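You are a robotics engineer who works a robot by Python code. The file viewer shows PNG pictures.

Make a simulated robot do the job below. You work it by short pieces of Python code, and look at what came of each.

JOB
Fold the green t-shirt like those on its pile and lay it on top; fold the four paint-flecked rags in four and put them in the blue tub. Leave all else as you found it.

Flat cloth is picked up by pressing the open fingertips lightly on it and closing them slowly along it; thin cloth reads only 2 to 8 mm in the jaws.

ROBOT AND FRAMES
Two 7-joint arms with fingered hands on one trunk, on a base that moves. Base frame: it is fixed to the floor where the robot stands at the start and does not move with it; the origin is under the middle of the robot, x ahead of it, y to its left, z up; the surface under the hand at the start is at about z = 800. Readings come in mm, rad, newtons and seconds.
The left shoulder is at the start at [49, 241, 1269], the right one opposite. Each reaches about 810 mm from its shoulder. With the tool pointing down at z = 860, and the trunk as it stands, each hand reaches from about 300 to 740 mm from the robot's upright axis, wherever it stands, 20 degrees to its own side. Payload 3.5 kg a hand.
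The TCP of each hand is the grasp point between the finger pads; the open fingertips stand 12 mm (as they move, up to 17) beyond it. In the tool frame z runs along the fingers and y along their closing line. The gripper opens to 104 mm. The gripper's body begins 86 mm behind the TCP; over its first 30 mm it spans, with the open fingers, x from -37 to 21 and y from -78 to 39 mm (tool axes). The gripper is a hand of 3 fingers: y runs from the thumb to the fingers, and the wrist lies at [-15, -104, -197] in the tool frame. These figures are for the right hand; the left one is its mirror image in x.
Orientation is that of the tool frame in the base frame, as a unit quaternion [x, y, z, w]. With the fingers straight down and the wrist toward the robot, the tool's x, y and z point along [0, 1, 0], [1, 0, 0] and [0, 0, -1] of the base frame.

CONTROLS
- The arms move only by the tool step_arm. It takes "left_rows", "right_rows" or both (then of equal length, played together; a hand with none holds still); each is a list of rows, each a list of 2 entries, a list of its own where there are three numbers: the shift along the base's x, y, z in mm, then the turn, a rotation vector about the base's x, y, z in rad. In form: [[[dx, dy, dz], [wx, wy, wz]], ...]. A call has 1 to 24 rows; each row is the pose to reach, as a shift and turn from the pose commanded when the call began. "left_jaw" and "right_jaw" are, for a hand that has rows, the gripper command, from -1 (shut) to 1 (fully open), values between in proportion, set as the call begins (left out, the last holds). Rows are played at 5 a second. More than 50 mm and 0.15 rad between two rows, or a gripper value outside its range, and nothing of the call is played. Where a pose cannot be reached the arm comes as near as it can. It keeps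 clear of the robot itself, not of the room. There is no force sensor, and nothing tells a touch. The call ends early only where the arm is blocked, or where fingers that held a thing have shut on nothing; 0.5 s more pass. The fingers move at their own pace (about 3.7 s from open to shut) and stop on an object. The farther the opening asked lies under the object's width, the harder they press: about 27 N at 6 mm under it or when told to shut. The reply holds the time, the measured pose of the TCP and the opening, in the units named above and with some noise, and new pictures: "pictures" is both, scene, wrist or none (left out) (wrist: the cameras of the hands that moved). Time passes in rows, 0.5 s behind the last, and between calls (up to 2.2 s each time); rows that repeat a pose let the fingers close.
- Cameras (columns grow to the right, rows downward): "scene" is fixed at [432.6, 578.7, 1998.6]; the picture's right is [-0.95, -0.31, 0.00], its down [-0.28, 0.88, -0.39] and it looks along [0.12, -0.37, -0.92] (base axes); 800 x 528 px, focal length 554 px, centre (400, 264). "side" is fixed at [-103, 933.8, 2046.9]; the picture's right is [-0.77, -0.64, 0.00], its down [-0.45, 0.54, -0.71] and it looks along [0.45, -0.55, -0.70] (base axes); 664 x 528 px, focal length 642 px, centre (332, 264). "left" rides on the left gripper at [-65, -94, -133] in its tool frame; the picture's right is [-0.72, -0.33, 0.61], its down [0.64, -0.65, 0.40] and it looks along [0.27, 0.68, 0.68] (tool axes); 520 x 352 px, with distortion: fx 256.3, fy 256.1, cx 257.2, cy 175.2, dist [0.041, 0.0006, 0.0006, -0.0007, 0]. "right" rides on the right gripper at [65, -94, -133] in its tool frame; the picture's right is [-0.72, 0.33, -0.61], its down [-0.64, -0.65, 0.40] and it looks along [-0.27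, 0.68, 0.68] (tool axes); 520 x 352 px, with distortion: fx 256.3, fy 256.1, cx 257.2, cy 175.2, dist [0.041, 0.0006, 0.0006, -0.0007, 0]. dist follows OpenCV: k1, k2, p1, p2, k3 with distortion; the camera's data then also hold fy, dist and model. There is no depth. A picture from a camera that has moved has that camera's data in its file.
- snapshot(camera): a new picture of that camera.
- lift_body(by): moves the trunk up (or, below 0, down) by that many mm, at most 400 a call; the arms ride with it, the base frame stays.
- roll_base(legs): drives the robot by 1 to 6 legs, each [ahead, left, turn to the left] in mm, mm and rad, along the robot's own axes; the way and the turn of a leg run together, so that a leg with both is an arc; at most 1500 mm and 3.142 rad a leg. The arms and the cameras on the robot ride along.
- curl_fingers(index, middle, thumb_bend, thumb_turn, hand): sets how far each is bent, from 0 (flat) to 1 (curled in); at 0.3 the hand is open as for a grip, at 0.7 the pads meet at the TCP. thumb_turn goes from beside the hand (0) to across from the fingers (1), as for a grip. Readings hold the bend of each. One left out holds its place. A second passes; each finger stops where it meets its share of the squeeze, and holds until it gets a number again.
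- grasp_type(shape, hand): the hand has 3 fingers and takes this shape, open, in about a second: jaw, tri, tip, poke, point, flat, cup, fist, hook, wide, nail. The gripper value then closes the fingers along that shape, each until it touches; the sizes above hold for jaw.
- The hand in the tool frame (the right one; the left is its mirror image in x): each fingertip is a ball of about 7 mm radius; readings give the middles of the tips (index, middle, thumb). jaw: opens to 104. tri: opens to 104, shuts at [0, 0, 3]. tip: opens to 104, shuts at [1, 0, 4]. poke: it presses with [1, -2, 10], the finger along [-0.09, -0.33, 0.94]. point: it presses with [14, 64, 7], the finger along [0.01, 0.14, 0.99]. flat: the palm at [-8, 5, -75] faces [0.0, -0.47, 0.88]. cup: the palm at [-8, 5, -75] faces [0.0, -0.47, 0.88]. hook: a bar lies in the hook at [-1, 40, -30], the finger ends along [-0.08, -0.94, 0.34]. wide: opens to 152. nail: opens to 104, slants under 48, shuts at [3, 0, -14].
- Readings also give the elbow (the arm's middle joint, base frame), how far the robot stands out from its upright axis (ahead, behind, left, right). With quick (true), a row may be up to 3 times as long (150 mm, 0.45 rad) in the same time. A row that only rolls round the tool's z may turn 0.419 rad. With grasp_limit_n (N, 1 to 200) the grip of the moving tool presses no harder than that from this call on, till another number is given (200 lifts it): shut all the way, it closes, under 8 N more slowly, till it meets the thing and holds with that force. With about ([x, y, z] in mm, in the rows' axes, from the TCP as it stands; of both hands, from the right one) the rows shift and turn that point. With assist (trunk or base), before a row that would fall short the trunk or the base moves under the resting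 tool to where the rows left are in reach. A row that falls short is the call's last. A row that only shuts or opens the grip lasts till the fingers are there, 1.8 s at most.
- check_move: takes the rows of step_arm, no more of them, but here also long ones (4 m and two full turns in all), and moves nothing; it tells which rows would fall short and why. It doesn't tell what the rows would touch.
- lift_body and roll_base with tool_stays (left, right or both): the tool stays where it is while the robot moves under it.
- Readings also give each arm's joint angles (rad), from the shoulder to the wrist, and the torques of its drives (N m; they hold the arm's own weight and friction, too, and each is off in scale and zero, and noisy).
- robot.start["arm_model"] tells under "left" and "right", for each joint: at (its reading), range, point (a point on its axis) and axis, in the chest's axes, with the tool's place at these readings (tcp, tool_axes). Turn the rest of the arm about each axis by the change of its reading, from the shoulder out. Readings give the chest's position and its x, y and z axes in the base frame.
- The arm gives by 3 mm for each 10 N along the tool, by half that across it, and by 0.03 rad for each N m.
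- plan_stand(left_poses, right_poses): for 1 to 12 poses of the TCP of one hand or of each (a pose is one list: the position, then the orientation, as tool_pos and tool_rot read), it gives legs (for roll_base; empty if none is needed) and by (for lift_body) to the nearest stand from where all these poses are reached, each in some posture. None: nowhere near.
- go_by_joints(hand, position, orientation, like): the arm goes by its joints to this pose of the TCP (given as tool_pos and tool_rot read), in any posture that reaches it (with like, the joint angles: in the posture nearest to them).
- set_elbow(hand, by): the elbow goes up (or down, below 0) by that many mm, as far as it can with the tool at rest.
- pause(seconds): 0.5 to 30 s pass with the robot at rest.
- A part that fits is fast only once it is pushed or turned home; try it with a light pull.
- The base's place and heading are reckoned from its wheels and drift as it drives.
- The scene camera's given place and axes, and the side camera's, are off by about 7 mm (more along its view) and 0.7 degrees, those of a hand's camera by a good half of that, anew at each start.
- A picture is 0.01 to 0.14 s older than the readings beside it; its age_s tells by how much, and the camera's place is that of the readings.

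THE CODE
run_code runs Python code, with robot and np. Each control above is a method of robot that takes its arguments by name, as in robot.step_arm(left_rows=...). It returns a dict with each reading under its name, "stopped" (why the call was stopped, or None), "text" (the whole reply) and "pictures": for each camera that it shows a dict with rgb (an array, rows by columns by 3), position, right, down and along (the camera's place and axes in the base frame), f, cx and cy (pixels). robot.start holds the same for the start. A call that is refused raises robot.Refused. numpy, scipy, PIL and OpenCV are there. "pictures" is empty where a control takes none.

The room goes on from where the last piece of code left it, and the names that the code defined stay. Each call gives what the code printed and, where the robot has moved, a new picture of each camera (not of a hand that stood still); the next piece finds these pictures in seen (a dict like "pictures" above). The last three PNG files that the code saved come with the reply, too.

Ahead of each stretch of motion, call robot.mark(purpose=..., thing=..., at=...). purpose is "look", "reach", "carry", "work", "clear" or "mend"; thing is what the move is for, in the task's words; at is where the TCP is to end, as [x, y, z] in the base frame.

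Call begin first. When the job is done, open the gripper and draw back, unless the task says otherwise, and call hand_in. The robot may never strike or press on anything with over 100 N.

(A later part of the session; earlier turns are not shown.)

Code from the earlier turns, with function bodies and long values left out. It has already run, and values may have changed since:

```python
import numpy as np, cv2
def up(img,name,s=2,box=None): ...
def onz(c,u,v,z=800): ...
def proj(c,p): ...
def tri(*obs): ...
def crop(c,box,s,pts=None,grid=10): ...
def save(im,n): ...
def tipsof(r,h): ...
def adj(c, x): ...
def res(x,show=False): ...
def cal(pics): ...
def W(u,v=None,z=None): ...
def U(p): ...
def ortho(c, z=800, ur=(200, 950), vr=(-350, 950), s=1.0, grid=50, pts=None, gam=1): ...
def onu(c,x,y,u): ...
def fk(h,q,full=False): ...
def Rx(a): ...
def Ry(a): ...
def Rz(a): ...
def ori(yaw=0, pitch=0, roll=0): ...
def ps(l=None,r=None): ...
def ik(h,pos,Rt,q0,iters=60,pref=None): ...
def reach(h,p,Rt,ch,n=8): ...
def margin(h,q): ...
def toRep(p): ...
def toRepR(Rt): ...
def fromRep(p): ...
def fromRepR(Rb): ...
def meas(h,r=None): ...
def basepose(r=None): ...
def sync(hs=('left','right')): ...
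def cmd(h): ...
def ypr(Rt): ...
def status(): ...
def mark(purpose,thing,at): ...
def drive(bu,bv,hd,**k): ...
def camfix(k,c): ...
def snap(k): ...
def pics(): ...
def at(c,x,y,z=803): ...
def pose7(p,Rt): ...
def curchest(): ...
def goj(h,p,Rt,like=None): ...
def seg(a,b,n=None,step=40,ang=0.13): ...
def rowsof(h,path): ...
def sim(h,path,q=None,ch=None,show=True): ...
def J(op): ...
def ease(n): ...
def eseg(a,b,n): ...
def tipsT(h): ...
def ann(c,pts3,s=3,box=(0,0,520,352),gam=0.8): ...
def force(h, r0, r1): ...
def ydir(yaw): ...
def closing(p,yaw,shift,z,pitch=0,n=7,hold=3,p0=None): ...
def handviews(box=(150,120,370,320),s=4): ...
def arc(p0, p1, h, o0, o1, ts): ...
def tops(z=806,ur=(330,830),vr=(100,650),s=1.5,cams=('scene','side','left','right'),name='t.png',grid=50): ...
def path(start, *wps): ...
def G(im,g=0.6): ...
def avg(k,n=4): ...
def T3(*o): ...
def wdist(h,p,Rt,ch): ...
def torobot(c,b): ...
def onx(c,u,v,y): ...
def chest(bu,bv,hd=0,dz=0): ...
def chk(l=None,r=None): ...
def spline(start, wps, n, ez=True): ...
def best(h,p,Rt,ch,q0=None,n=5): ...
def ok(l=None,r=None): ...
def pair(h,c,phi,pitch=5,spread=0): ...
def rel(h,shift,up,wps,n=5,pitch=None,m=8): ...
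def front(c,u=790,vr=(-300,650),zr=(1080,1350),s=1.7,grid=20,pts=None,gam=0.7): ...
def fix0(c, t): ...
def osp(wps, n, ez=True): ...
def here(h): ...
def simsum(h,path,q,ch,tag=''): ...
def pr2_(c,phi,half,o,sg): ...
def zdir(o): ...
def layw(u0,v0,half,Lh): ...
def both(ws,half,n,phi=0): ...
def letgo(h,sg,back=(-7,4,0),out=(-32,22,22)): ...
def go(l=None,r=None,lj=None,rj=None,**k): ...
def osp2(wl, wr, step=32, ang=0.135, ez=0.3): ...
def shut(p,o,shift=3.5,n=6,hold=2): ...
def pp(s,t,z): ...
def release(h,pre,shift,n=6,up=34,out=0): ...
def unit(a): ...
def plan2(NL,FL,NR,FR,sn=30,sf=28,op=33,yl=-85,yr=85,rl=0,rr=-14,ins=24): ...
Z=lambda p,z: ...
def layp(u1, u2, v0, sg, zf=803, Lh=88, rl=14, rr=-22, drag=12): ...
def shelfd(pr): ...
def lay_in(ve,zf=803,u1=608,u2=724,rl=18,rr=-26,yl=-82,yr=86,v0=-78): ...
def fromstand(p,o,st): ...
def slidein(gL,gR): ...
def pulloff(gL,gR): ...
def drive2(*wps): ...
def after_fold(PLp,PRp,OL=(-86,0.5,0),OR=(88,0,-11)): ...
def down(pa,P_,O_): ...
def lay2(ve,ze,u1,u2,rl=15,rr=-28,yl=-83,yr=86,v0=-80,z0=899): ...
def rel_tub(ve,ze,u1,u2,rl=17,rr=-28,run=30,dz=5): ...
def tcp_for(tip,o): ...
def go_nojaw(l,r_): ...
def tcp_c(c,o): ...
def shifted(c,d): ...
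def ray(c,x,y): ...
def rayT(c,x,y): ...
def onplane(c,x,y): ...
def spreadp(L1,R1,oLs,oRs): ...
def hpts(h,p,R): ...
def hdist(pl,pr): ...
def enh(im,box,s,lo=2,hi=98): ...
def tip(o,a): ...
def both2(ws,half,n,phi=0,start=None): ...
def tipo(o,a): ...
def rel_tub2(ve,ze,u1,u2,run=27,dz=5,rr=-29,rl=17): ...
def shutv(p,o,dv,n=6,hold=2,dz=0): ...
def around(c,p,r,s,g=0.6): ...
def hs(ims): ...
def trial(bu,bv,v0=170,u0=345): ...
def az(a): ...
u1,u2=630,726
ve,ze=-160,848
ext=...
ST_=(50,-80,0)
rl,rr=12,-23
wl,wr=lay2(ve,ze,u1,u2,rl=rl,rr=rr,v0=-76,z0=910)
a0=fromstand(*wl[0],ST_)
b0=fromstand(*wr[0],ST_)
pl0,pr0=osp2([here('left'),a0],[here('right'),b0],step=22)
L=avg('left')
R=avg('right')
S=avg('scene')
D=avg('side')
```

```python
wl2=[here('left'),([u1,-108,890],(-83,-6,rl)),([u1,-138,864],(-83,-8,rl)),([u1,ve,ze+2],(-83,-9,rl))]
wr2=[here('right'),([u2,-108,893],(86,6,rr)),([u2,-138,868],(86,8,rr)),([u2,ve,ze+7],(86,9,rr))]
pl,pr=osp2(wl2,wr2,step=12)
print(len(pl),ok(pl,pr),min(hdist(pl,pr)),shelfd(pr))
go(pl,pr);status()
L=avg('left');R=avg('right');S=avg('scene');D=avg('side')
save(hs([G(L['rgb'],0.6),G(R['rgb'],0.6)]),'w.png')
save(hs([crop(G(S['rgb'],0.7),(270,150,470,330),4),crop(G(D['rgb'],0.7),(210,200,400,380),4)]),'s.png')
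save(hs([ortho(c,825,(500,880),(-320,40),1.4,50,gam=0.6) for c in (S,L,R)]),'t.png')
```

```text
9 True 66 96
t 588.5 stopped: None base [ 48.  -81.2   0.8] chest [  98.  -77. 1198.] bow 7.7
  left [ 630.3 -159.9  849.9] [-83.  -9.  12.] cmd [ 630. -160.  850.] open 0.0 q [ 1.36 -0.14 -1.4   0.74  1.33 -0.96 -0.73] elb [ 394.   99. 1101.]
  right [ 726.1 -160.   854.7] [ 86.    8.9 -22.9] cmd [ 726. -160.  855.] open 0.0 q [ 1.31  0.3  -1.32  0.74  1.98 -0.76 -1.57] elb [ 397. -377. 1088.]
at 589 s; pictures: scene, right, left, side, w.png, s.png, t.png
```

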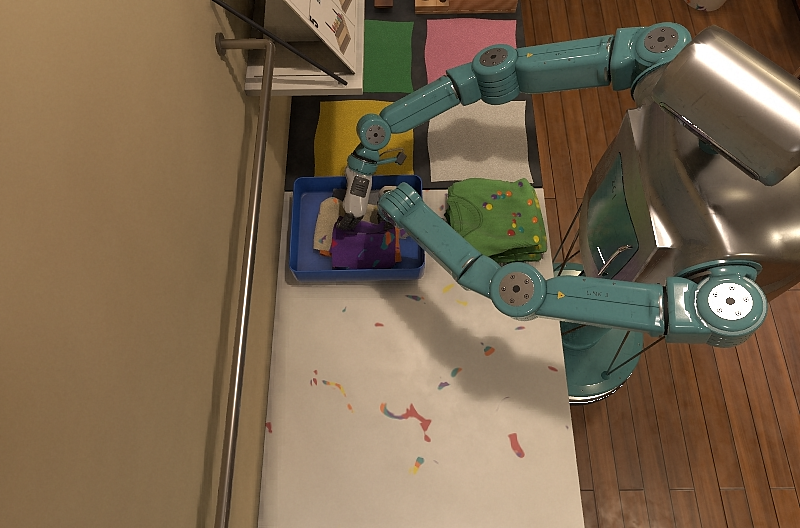

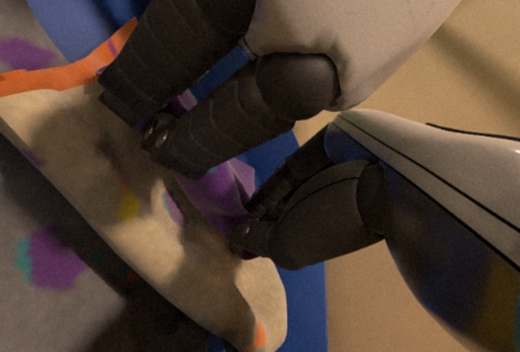

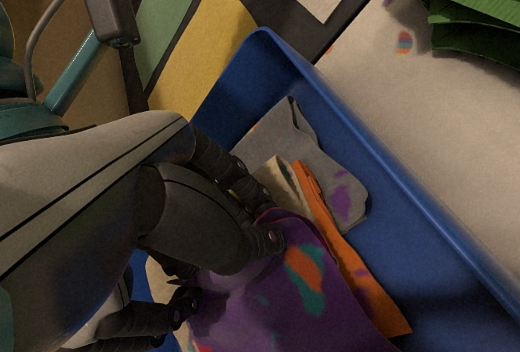

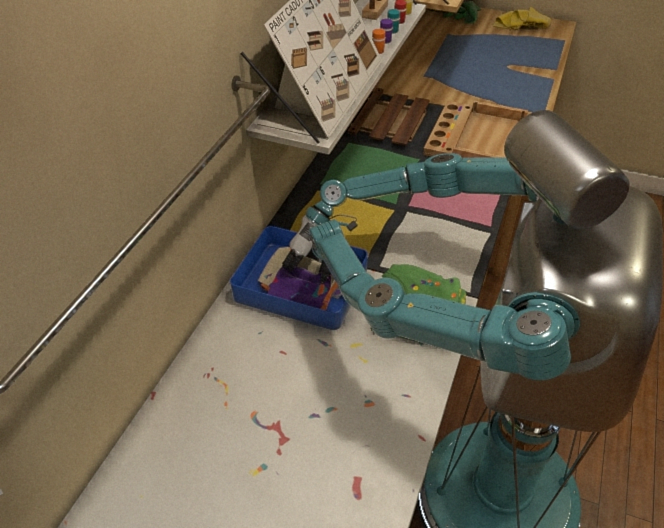

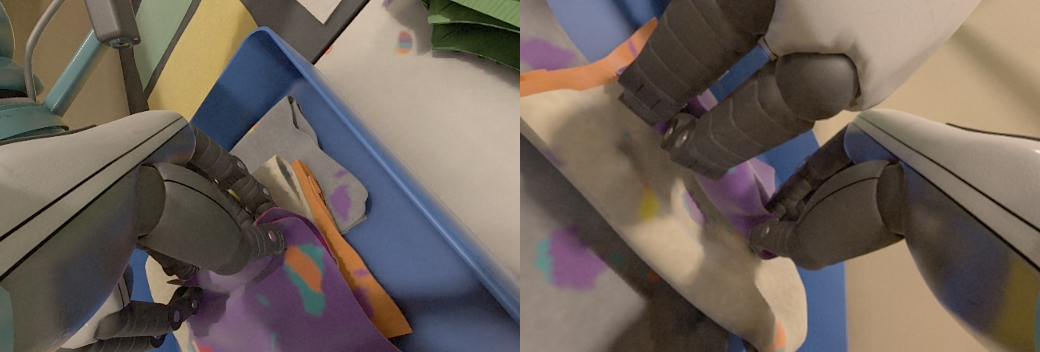

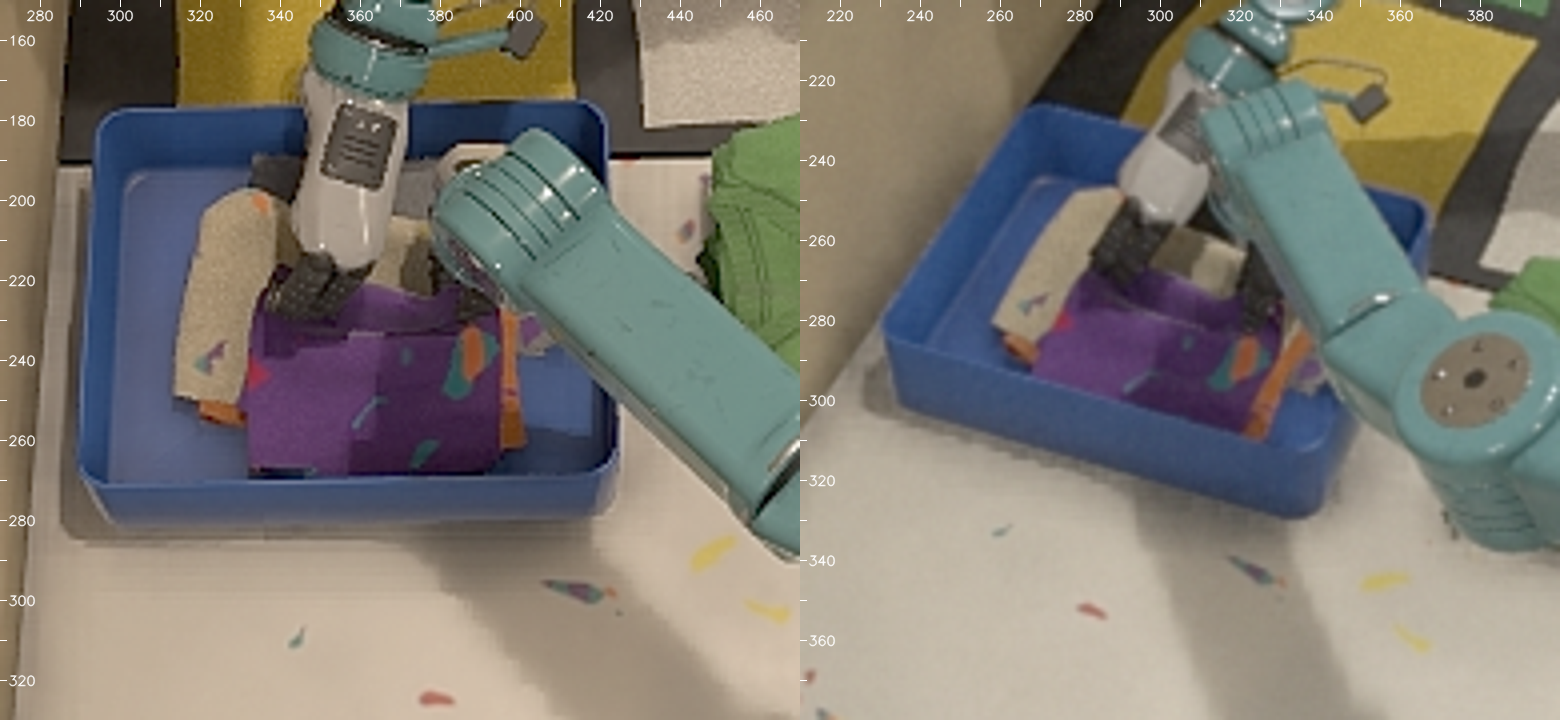

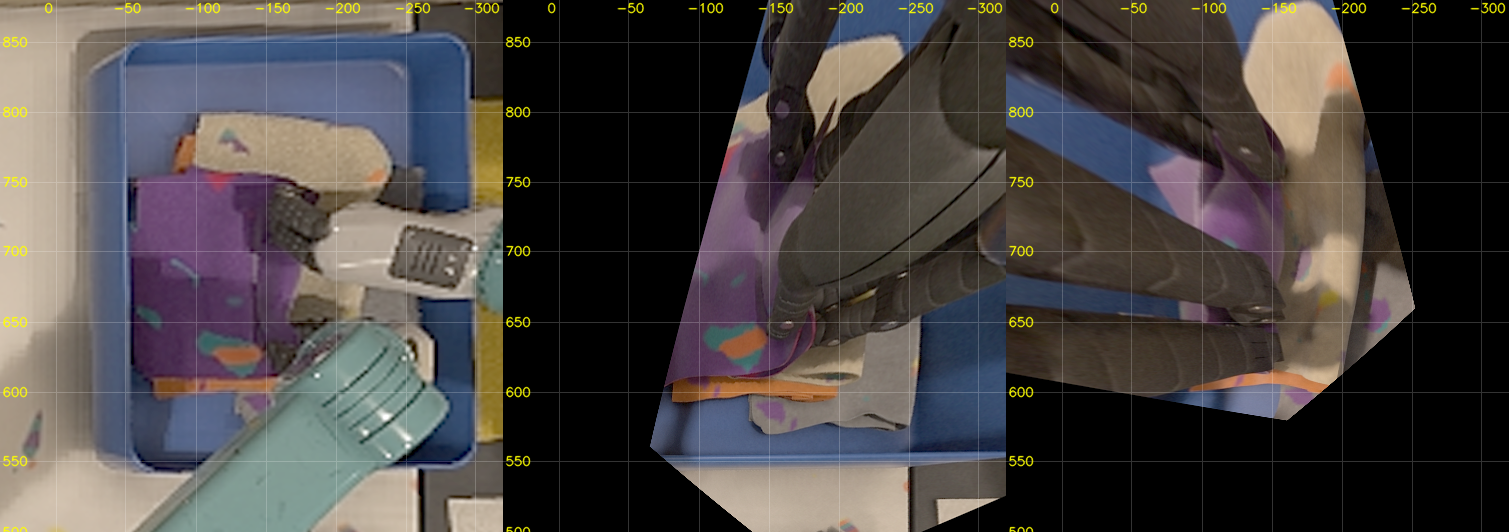

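```python
wl=[here('left'),([630,-173,847],(-83,-8,rl)),([630,-188,848],(-83,-6,rl))]
wr=[here('right'),([726,-172,855],(87,8,rr)),([724,-185,859],(87,6,rr))]
pl=osp(wl,6);pr=osp(wr,6)
pl2,pr2=osp2([wl[-1],([627,-193,868],(-82,-5,rl)),([612,-188,892],(-82,-5,rl)),([580,-160,925],(-82,-5,rl))],
             [wr[-1],([721,-190,877],(86,5,rr)),([707,-186,896],(86,5,rr)),([676,-158,927],(86,5,rr))],step=18)
pl+=pl2;pr+=pr2
print(len(pl),ok(pl,pr),min(hdist(pl,pr)),shelfd(pr))
mark('clear','purple rag',pr[-1][0])
go(pl,pr,26,26);status()
L=avg('left');R=avg('right');S=avg('scene');D=avg('side')
save(hs([G(L['rgb'],0.6),G(R['rgb'],0.6)]),'w.png')
save(hs([crop(G(S['rgb'],0.7),(270,150,470,330),4),crop(G(D['rgb'],0.7),(210,200,400,380),4)]),'s.png')
save(hs([ortho(c,830,(500,880),(-320,40),1.4,50,gam=0.6) for c in (S,L,R)]),'t.png')
```

```text
12 True 64 71
t 592.1 stopped: None base [ 48.  -81.2   0.8] chest [  97.  -77. 1199.] bow 7.7
  left [ 580.4 -159.9  924.4] [-82.   -5.1  12.1] cmd [ 580. -160.  925.] open 28.1 q [ 1.47  0.1  -1.46  1.3   1.29 -1.   -0.32] elb [ 410.  168. 1130.]
  right [ 676.1 -157.7  926.3] [ 86.    4.9 -22.9] cmd [ 676. -158.  927.] open 27.2 q [ 1.5   0.55 -1.54  1.31  1.75 -0.68 -1.02] elb [ 388. -447. 1141.]
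at 592 s; pictures: scene, right, left, side, w.png, s.png, t.png
```

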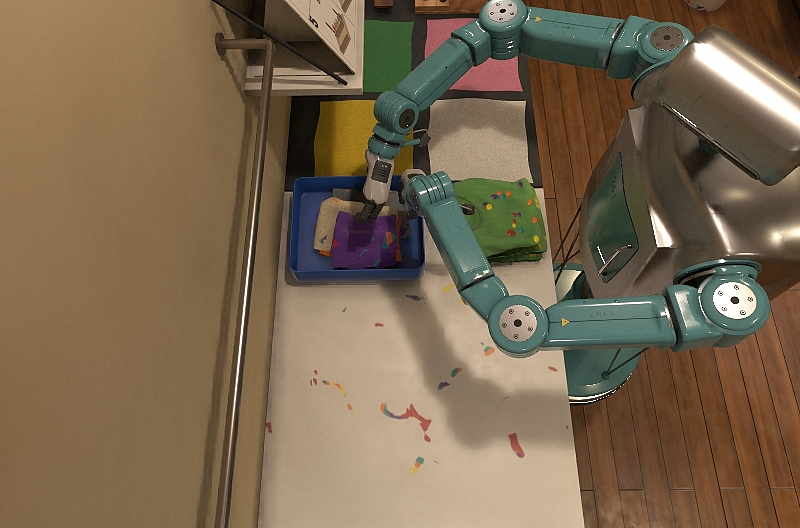

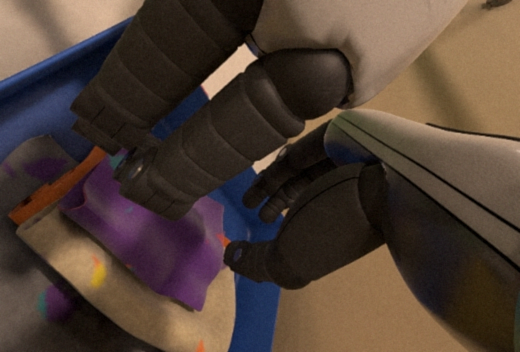

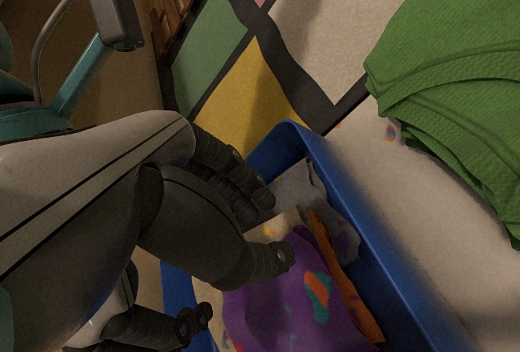

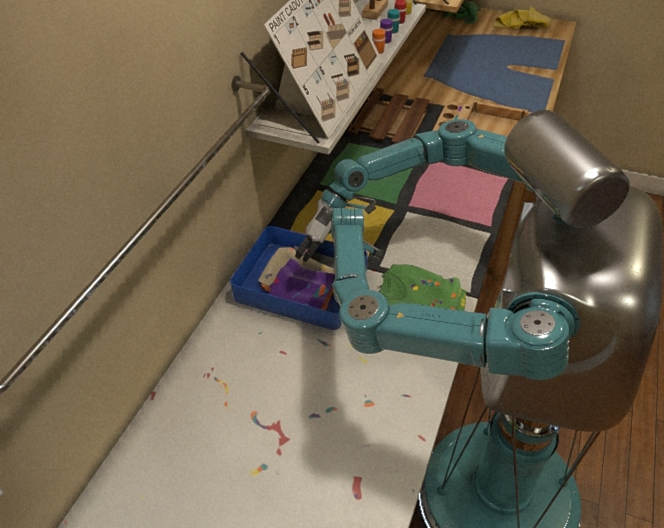

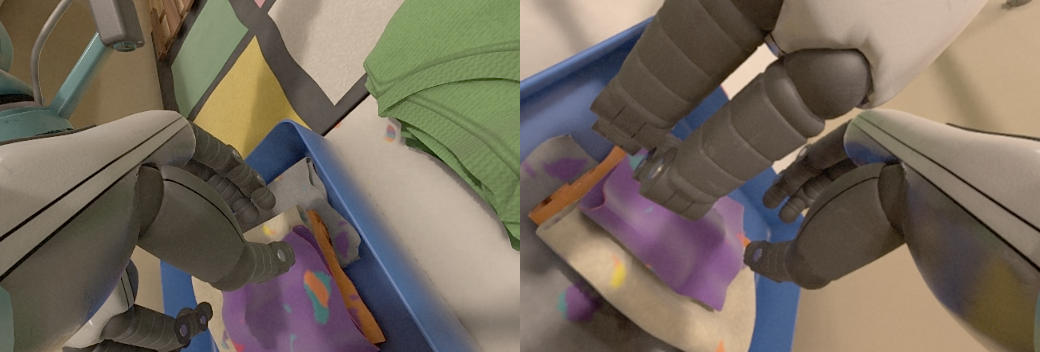

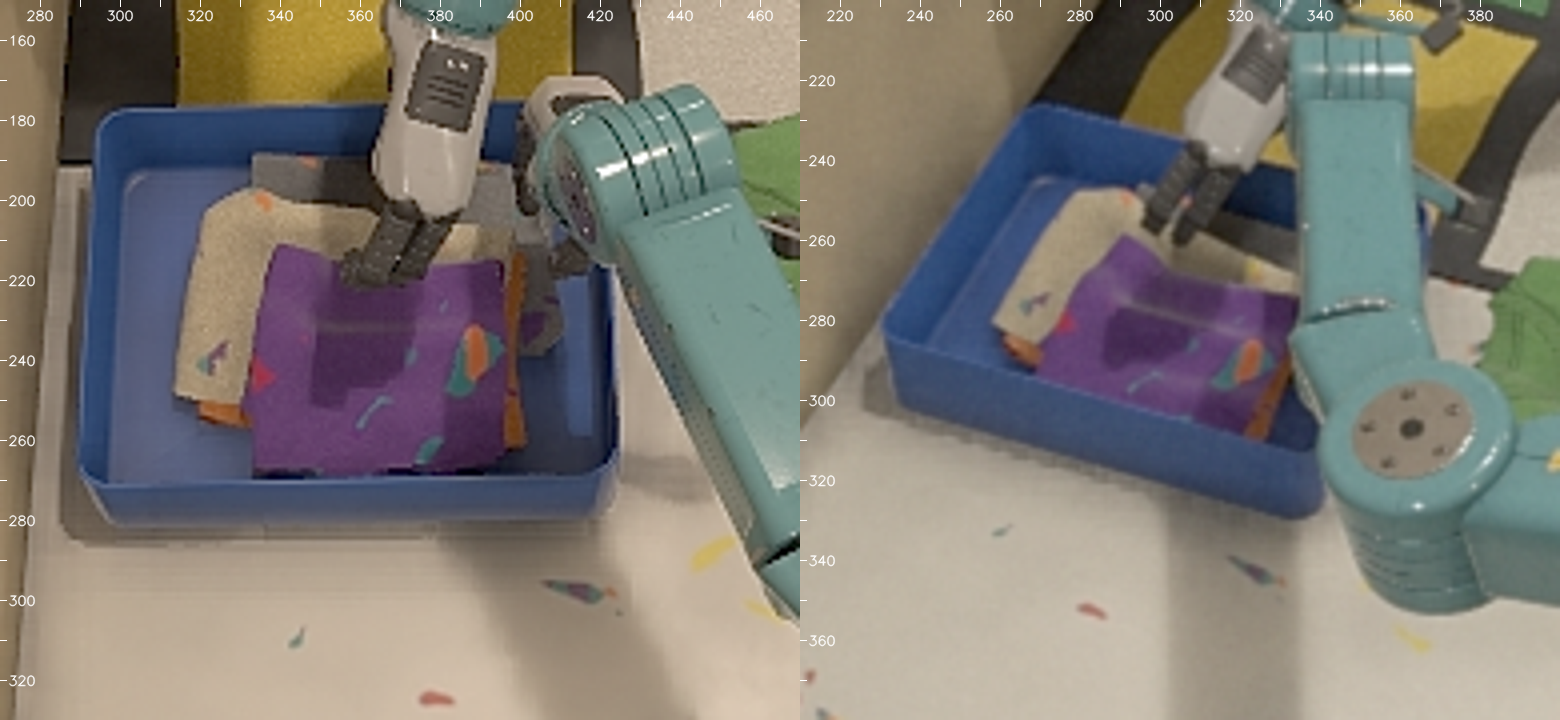

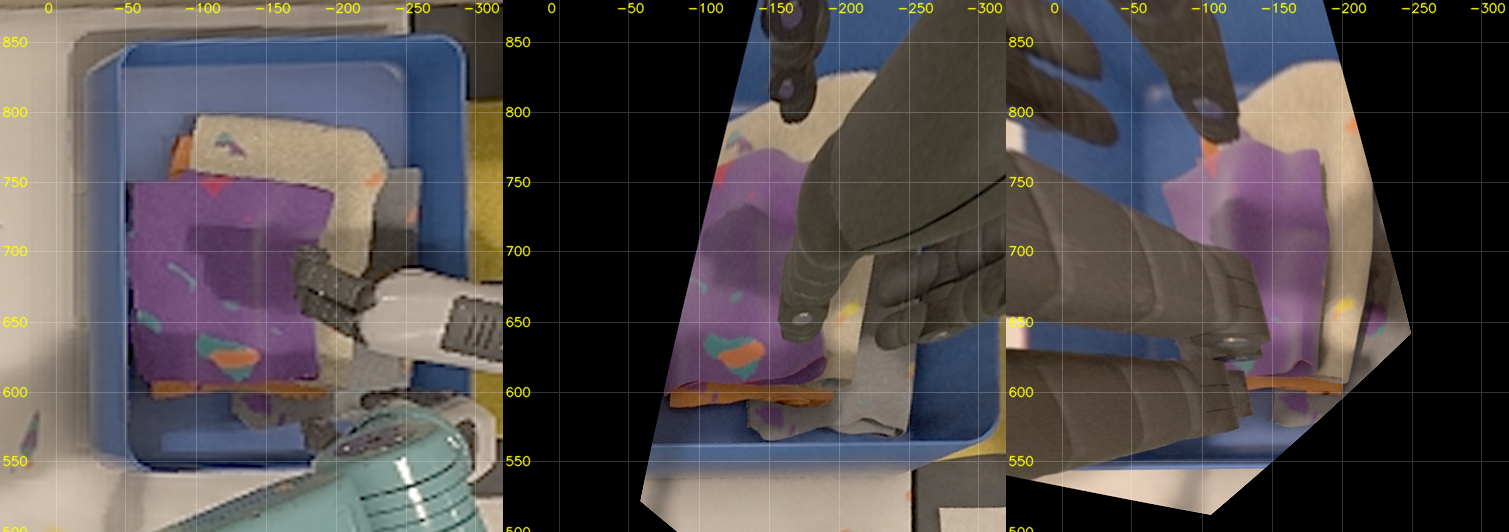

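```python
wl=[here('left'),([530,-60,955],(-72,-4,8)),([470,90,975],(-50,0,4))]
wr=[here('right'),([630,-175,950],(80,4,-20)),([560,-200,975],(66,0,-14))]
pl,pr=osp2(wl,wr,step=32)
print(len(pl),ok(pl,pr),hdist(pl,pr),shelfd(pr))
simsum('left',pl,None,curchest());simsum('right',pr,None,curchest())
```

```text
8 True [74, 76, 82, 94, 120, 154, 188, 219] 79
 left err 0 margin 0.22 at 7 / 8 [ 1.41  1.07 -1.33  2.3   1.18 -1.06  0.36] end [ 1.41  1.07 -1.33  2.3   1.18 -1.06  0.36] elbow zmin [ 408.  198. 1132.]
 right err 0 margin 0.55 at 7 / 8 [ 1.73  0.85 -1.69  1.97  1.29 -0.83  0.01] end [ 1.73  0.85 -1.69  1.97  1.29 -0.83  0.01] elbow zmin [ 384. -458. 1148.]
at 592 s; pictures: scene, side
```

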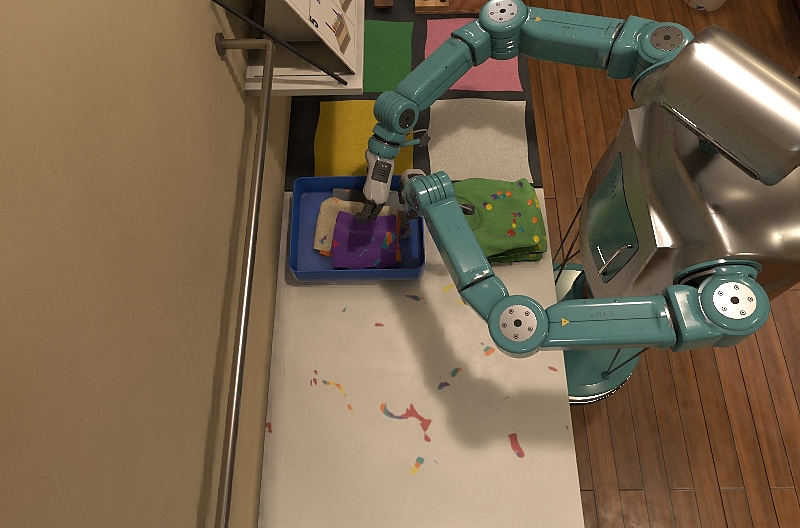

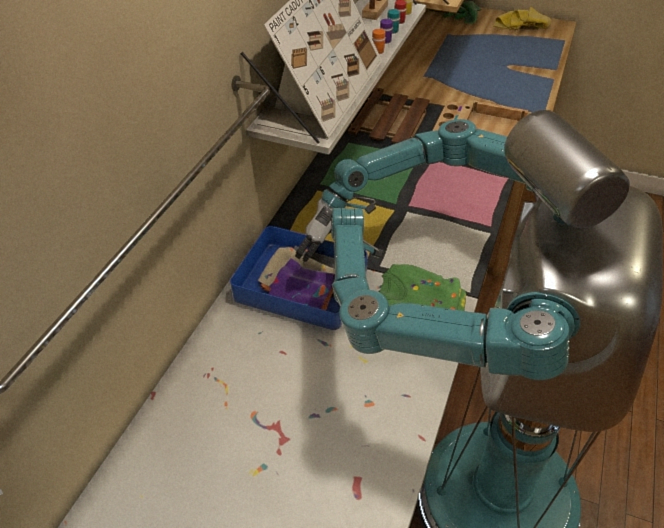

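```python
wl=[here('left'),([545,-55,950],(-74,-4,8)),([520,105,965],(-58,0,4))]
wr=[here('right'),([635,-175,948],(82,4,-20)),([585,-195,965],(74,0,-15))]
pl,pr=osp2(wl,wr,step=30)
print(len(pl),ok(pl,pr),hdist(pl,pr),shelfd(pr))
mark('clear','purple rag',pl[-1][0])
go(pl,pr,104,104);status()
L=avg('left');R=avg('right');S=avg('scene');D=avg('side')
save(hs([crop(G(L['rgb'],0.6),(0,0,520,352),1.5,grid=0),crop(G(R['rgb'],0.6),(0,0,520,352),1.5,grid=0)]),'w.png')
save(hs([crop(G(S['rgb'],0.7),(270,150,570,330),3),crop(G(D['rgb'],0.7),(210,200,480,380),3)]),'s.png')
save(hs([ortho(c,825,(500,880),(-320,40),1.4,50,gam=0.6) for c in (S,L,R)]),'t.png')
```

```text
9 True [72, 74, 76, 79, 99, 128, 160, 190, 217] 78
t 594.4 stopped: None base [ 48.  -81.2   0.8] chest [  98.  -77. 1199.] bow 7.7
  left [519.9 104.4 965. ] [-57.9   0.    3.9] cmd [520. 105. 965.] open 98.0 q [ 1.41  1.02 -1.33  2.04  1.39 -0.98 -0.04] elb [ 287.  409. 1150.]
  right [ 584.9 -194.4  964.4] [ 74.    0.2 -15.2] cmd [ 585. -195.  965.] open 97.4 q [ 1.69  0.79 -1.67  1.81  1.46 -0.77 -0.31] elb [ 355. -509. 1189.]
at 596 s; pictures: scene, right, left, side, w.png, s.png, t.png
```

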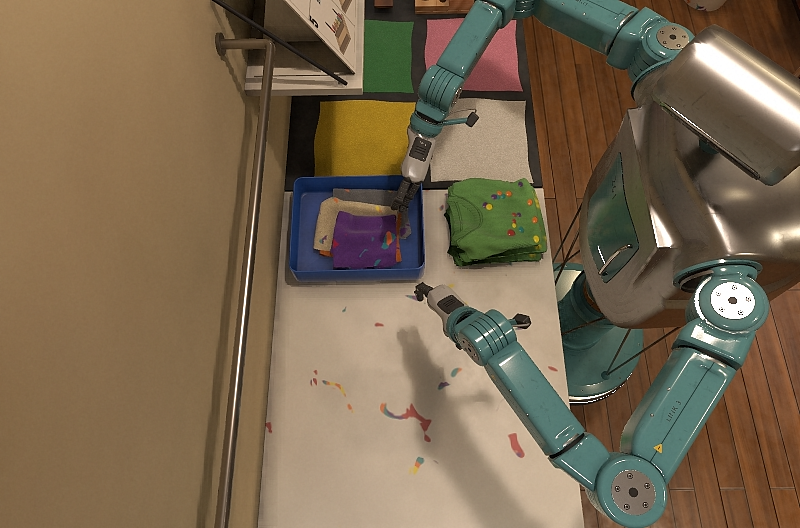

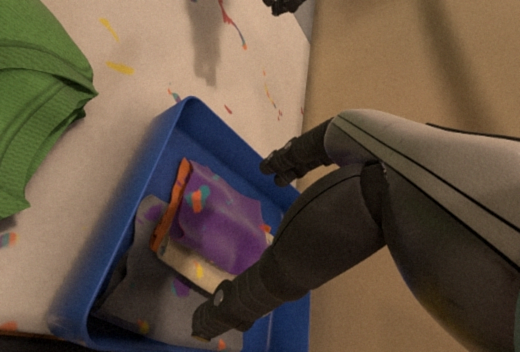

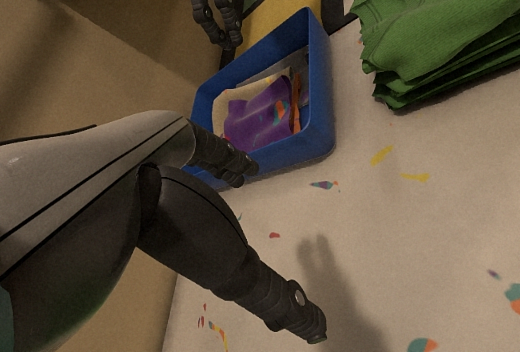

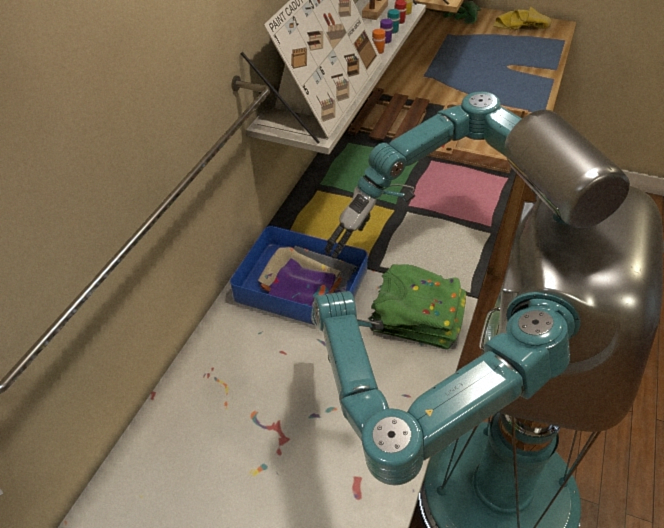

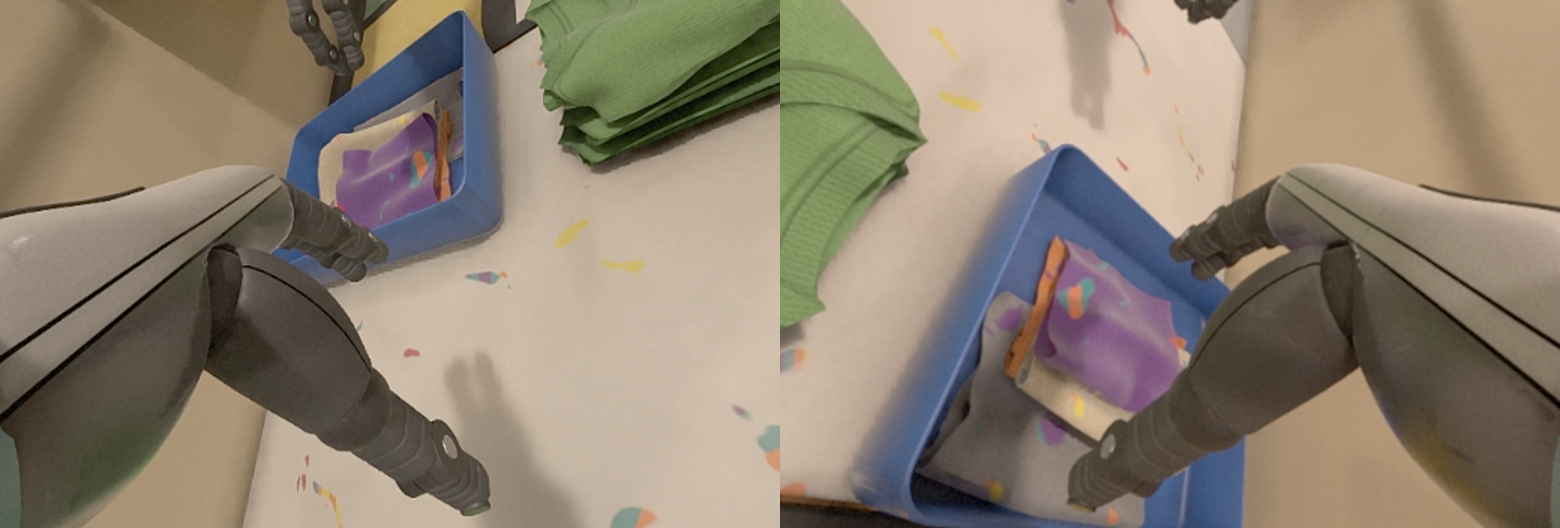

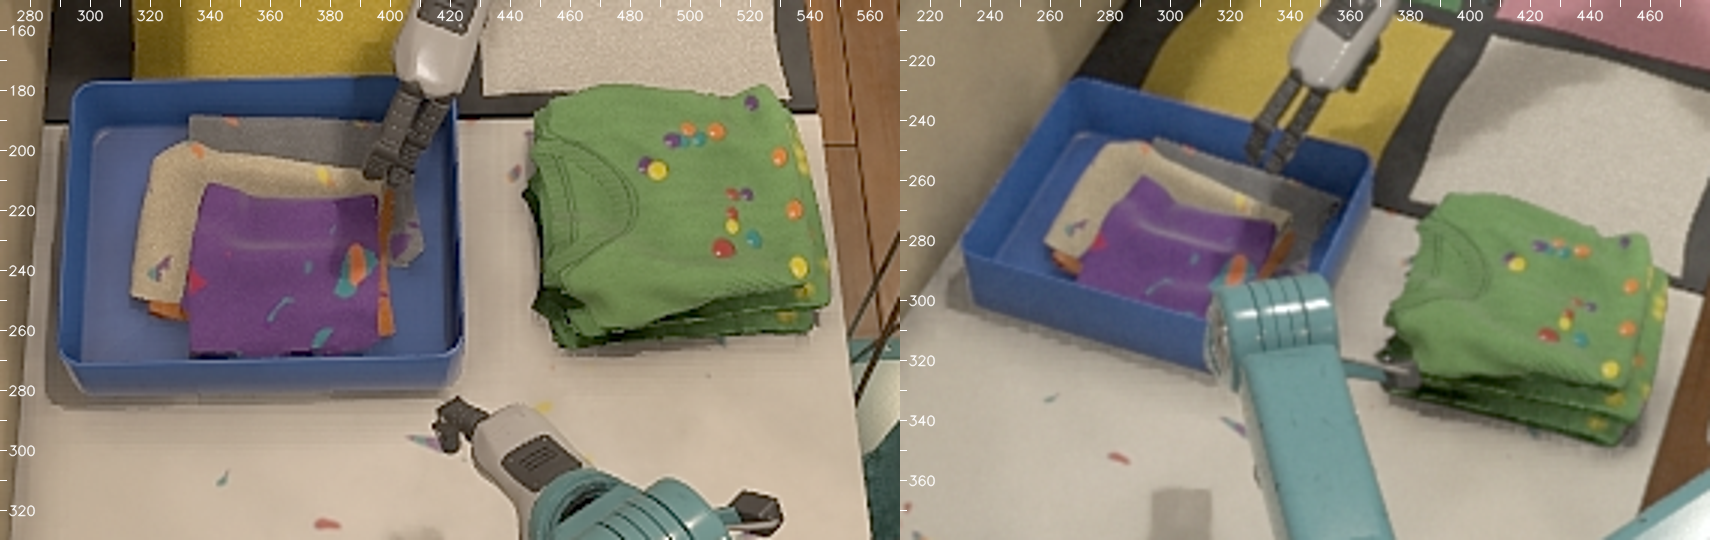

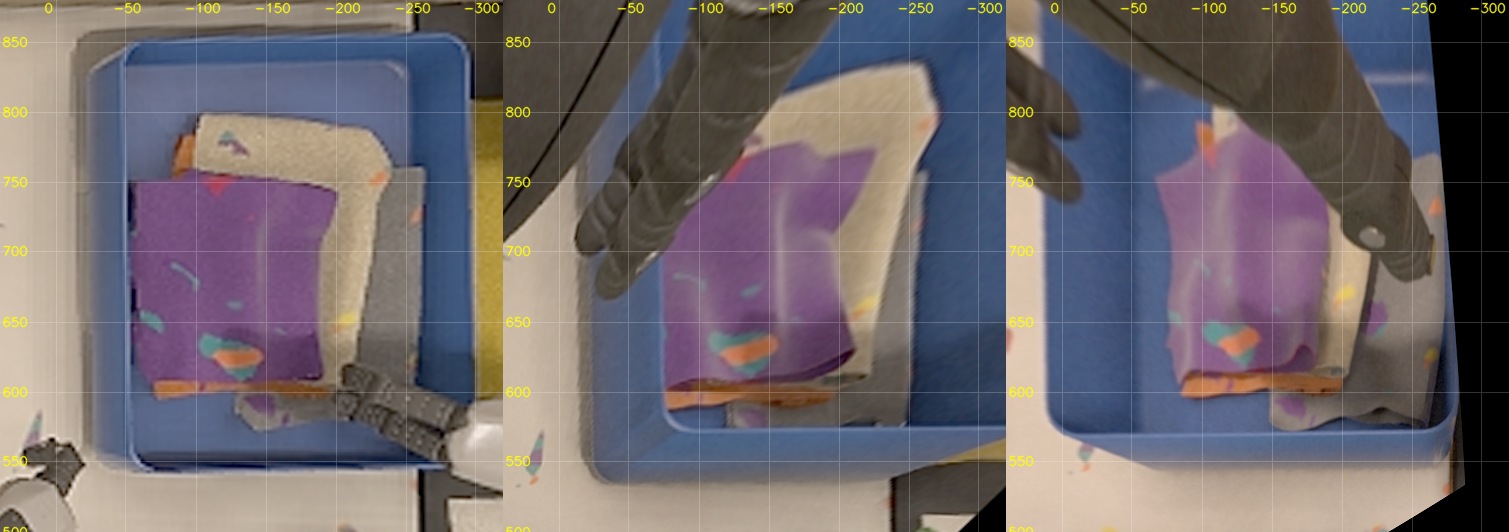

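```python
save(hs([enh(R['rgb'],(140,140,290,300),5.5,1,99),enh(L['rgb'],(205,55,320,165),7,1,99)]),'w.png')
s0=robot.start['pictures']
save(np.vstack([hs([s0['scene']['rgb'],s0['side']['rgb']]),hs([S['rgb'],D['rgb']])]),'s.png')
save(enh(S['rgb'],(305,185,420,280),10,1,99),'t.png')
```

```text
at 596 s; pictures: w.png, s.png, t.png
```

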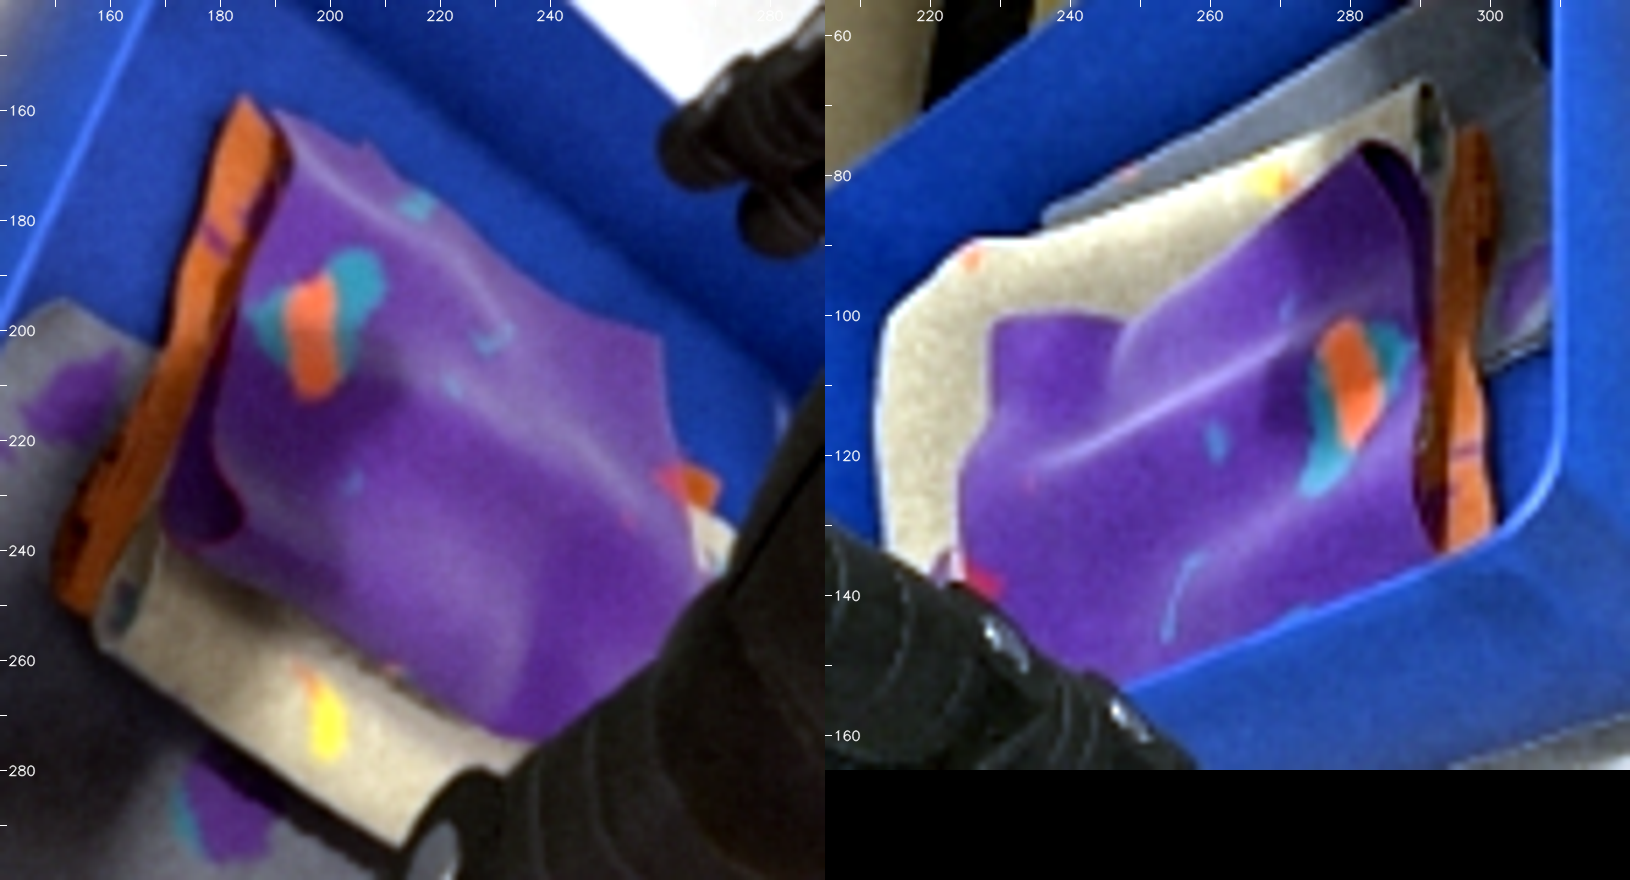

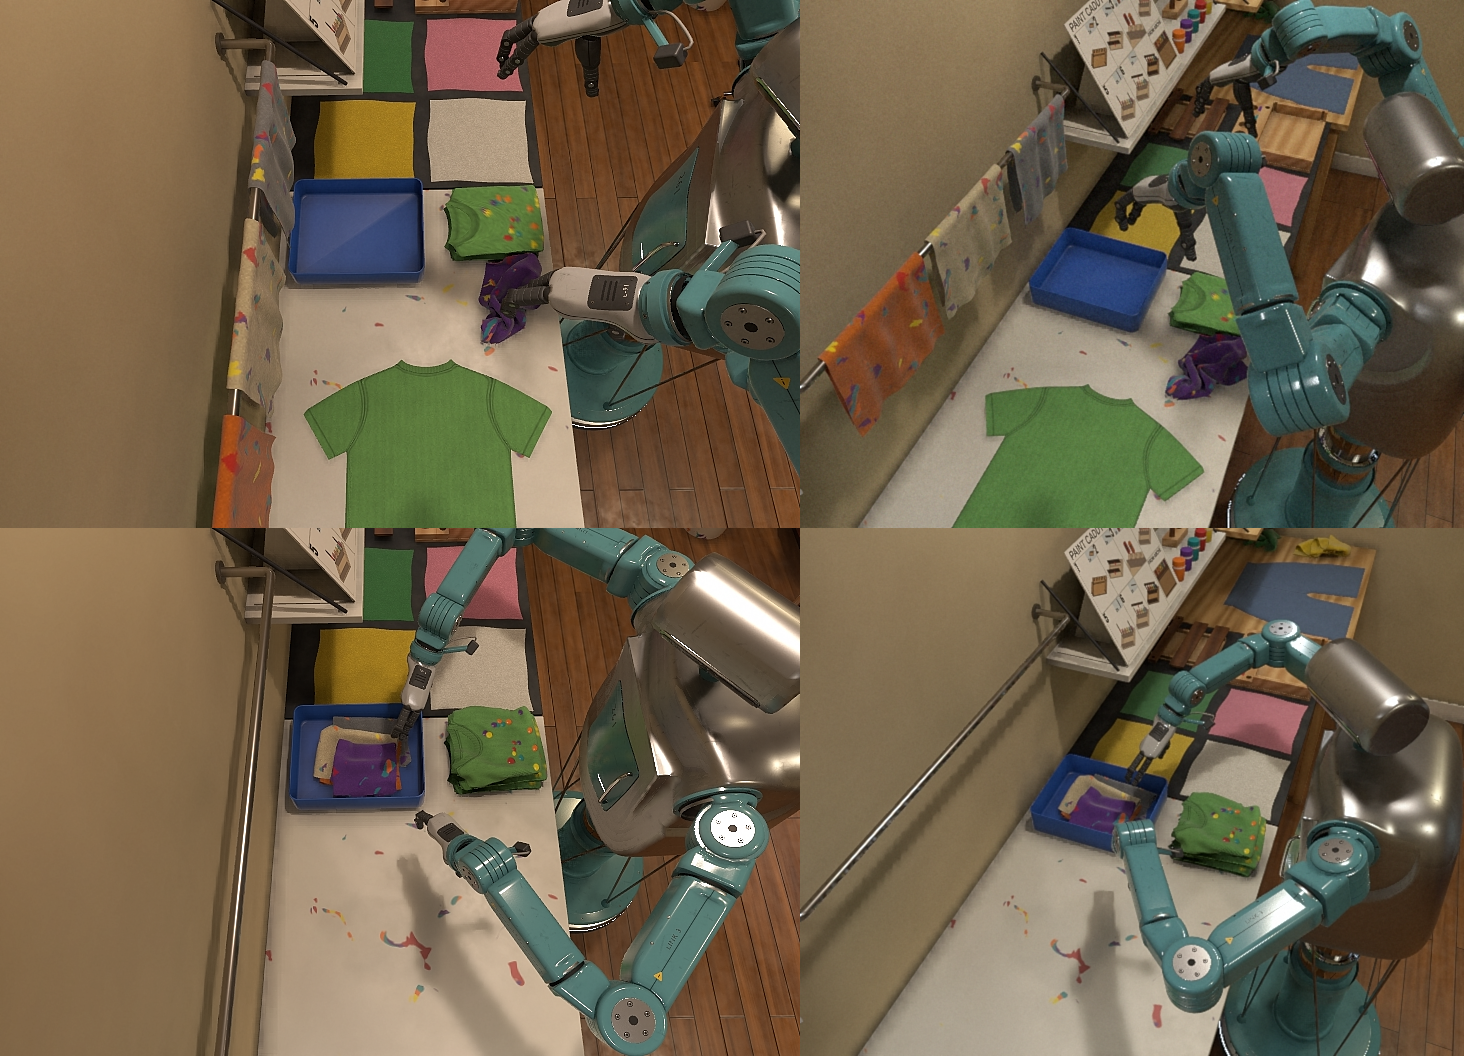

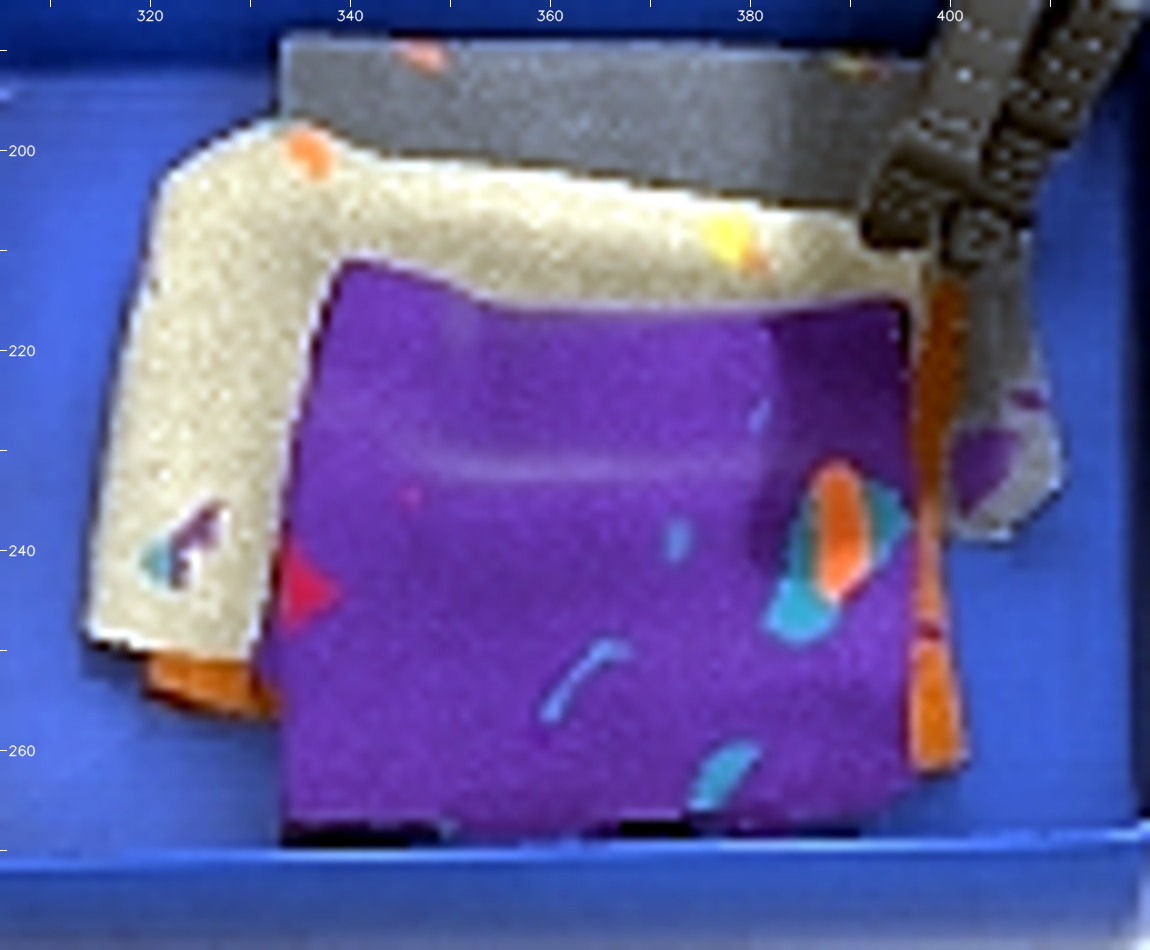

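```python
print('fold near top',T3((R,184,234),(L,281,75.5),(S,395,215)))
print('fold far corner',T3((L,229,100.5),(S,338.5,211),(D,291,258.7)))
print('hem far corner',T3((R,260.5,201),(S,333.3,267)))
print('hem near corner',T3((R,190,160),(S,396,263)))
print('top mid',T3((R,204.5,227),(L,270.7,99),(S,381,226)))
print(tipsT('left'),tipsT('right'))
```

```text
fold near top (array([ 612.3, -179.4,  850.6]), [3.8, 1.3, 2.8])
fold far corner (array([ 739.4, -190.4,  849.5]), [2.9, 2.8, 1.9])
hem far corner (array([753.7, -62. , 821.5]), [3.4, 3.4])
hem near corner (array([610.4, -73.9, 812.8]), [2.6, 2.6])
top mid (array([ 644.3, -157.2,  837.2]), [4.0, 2.2, 2.1])
[[545.17  52.71 961.93]
 [560.53  59.27 961.05]
 [488.01 155.2  963.05]] [[ 595.96 -137.51  960.97]
 [ 611.81 -140.7   963.07]
 [ 569.06 -251.2   963.05]]
at 596 s; pictures: none, as the robot has not moved
```

Request:
hand_in()

```text
Handed in.
```

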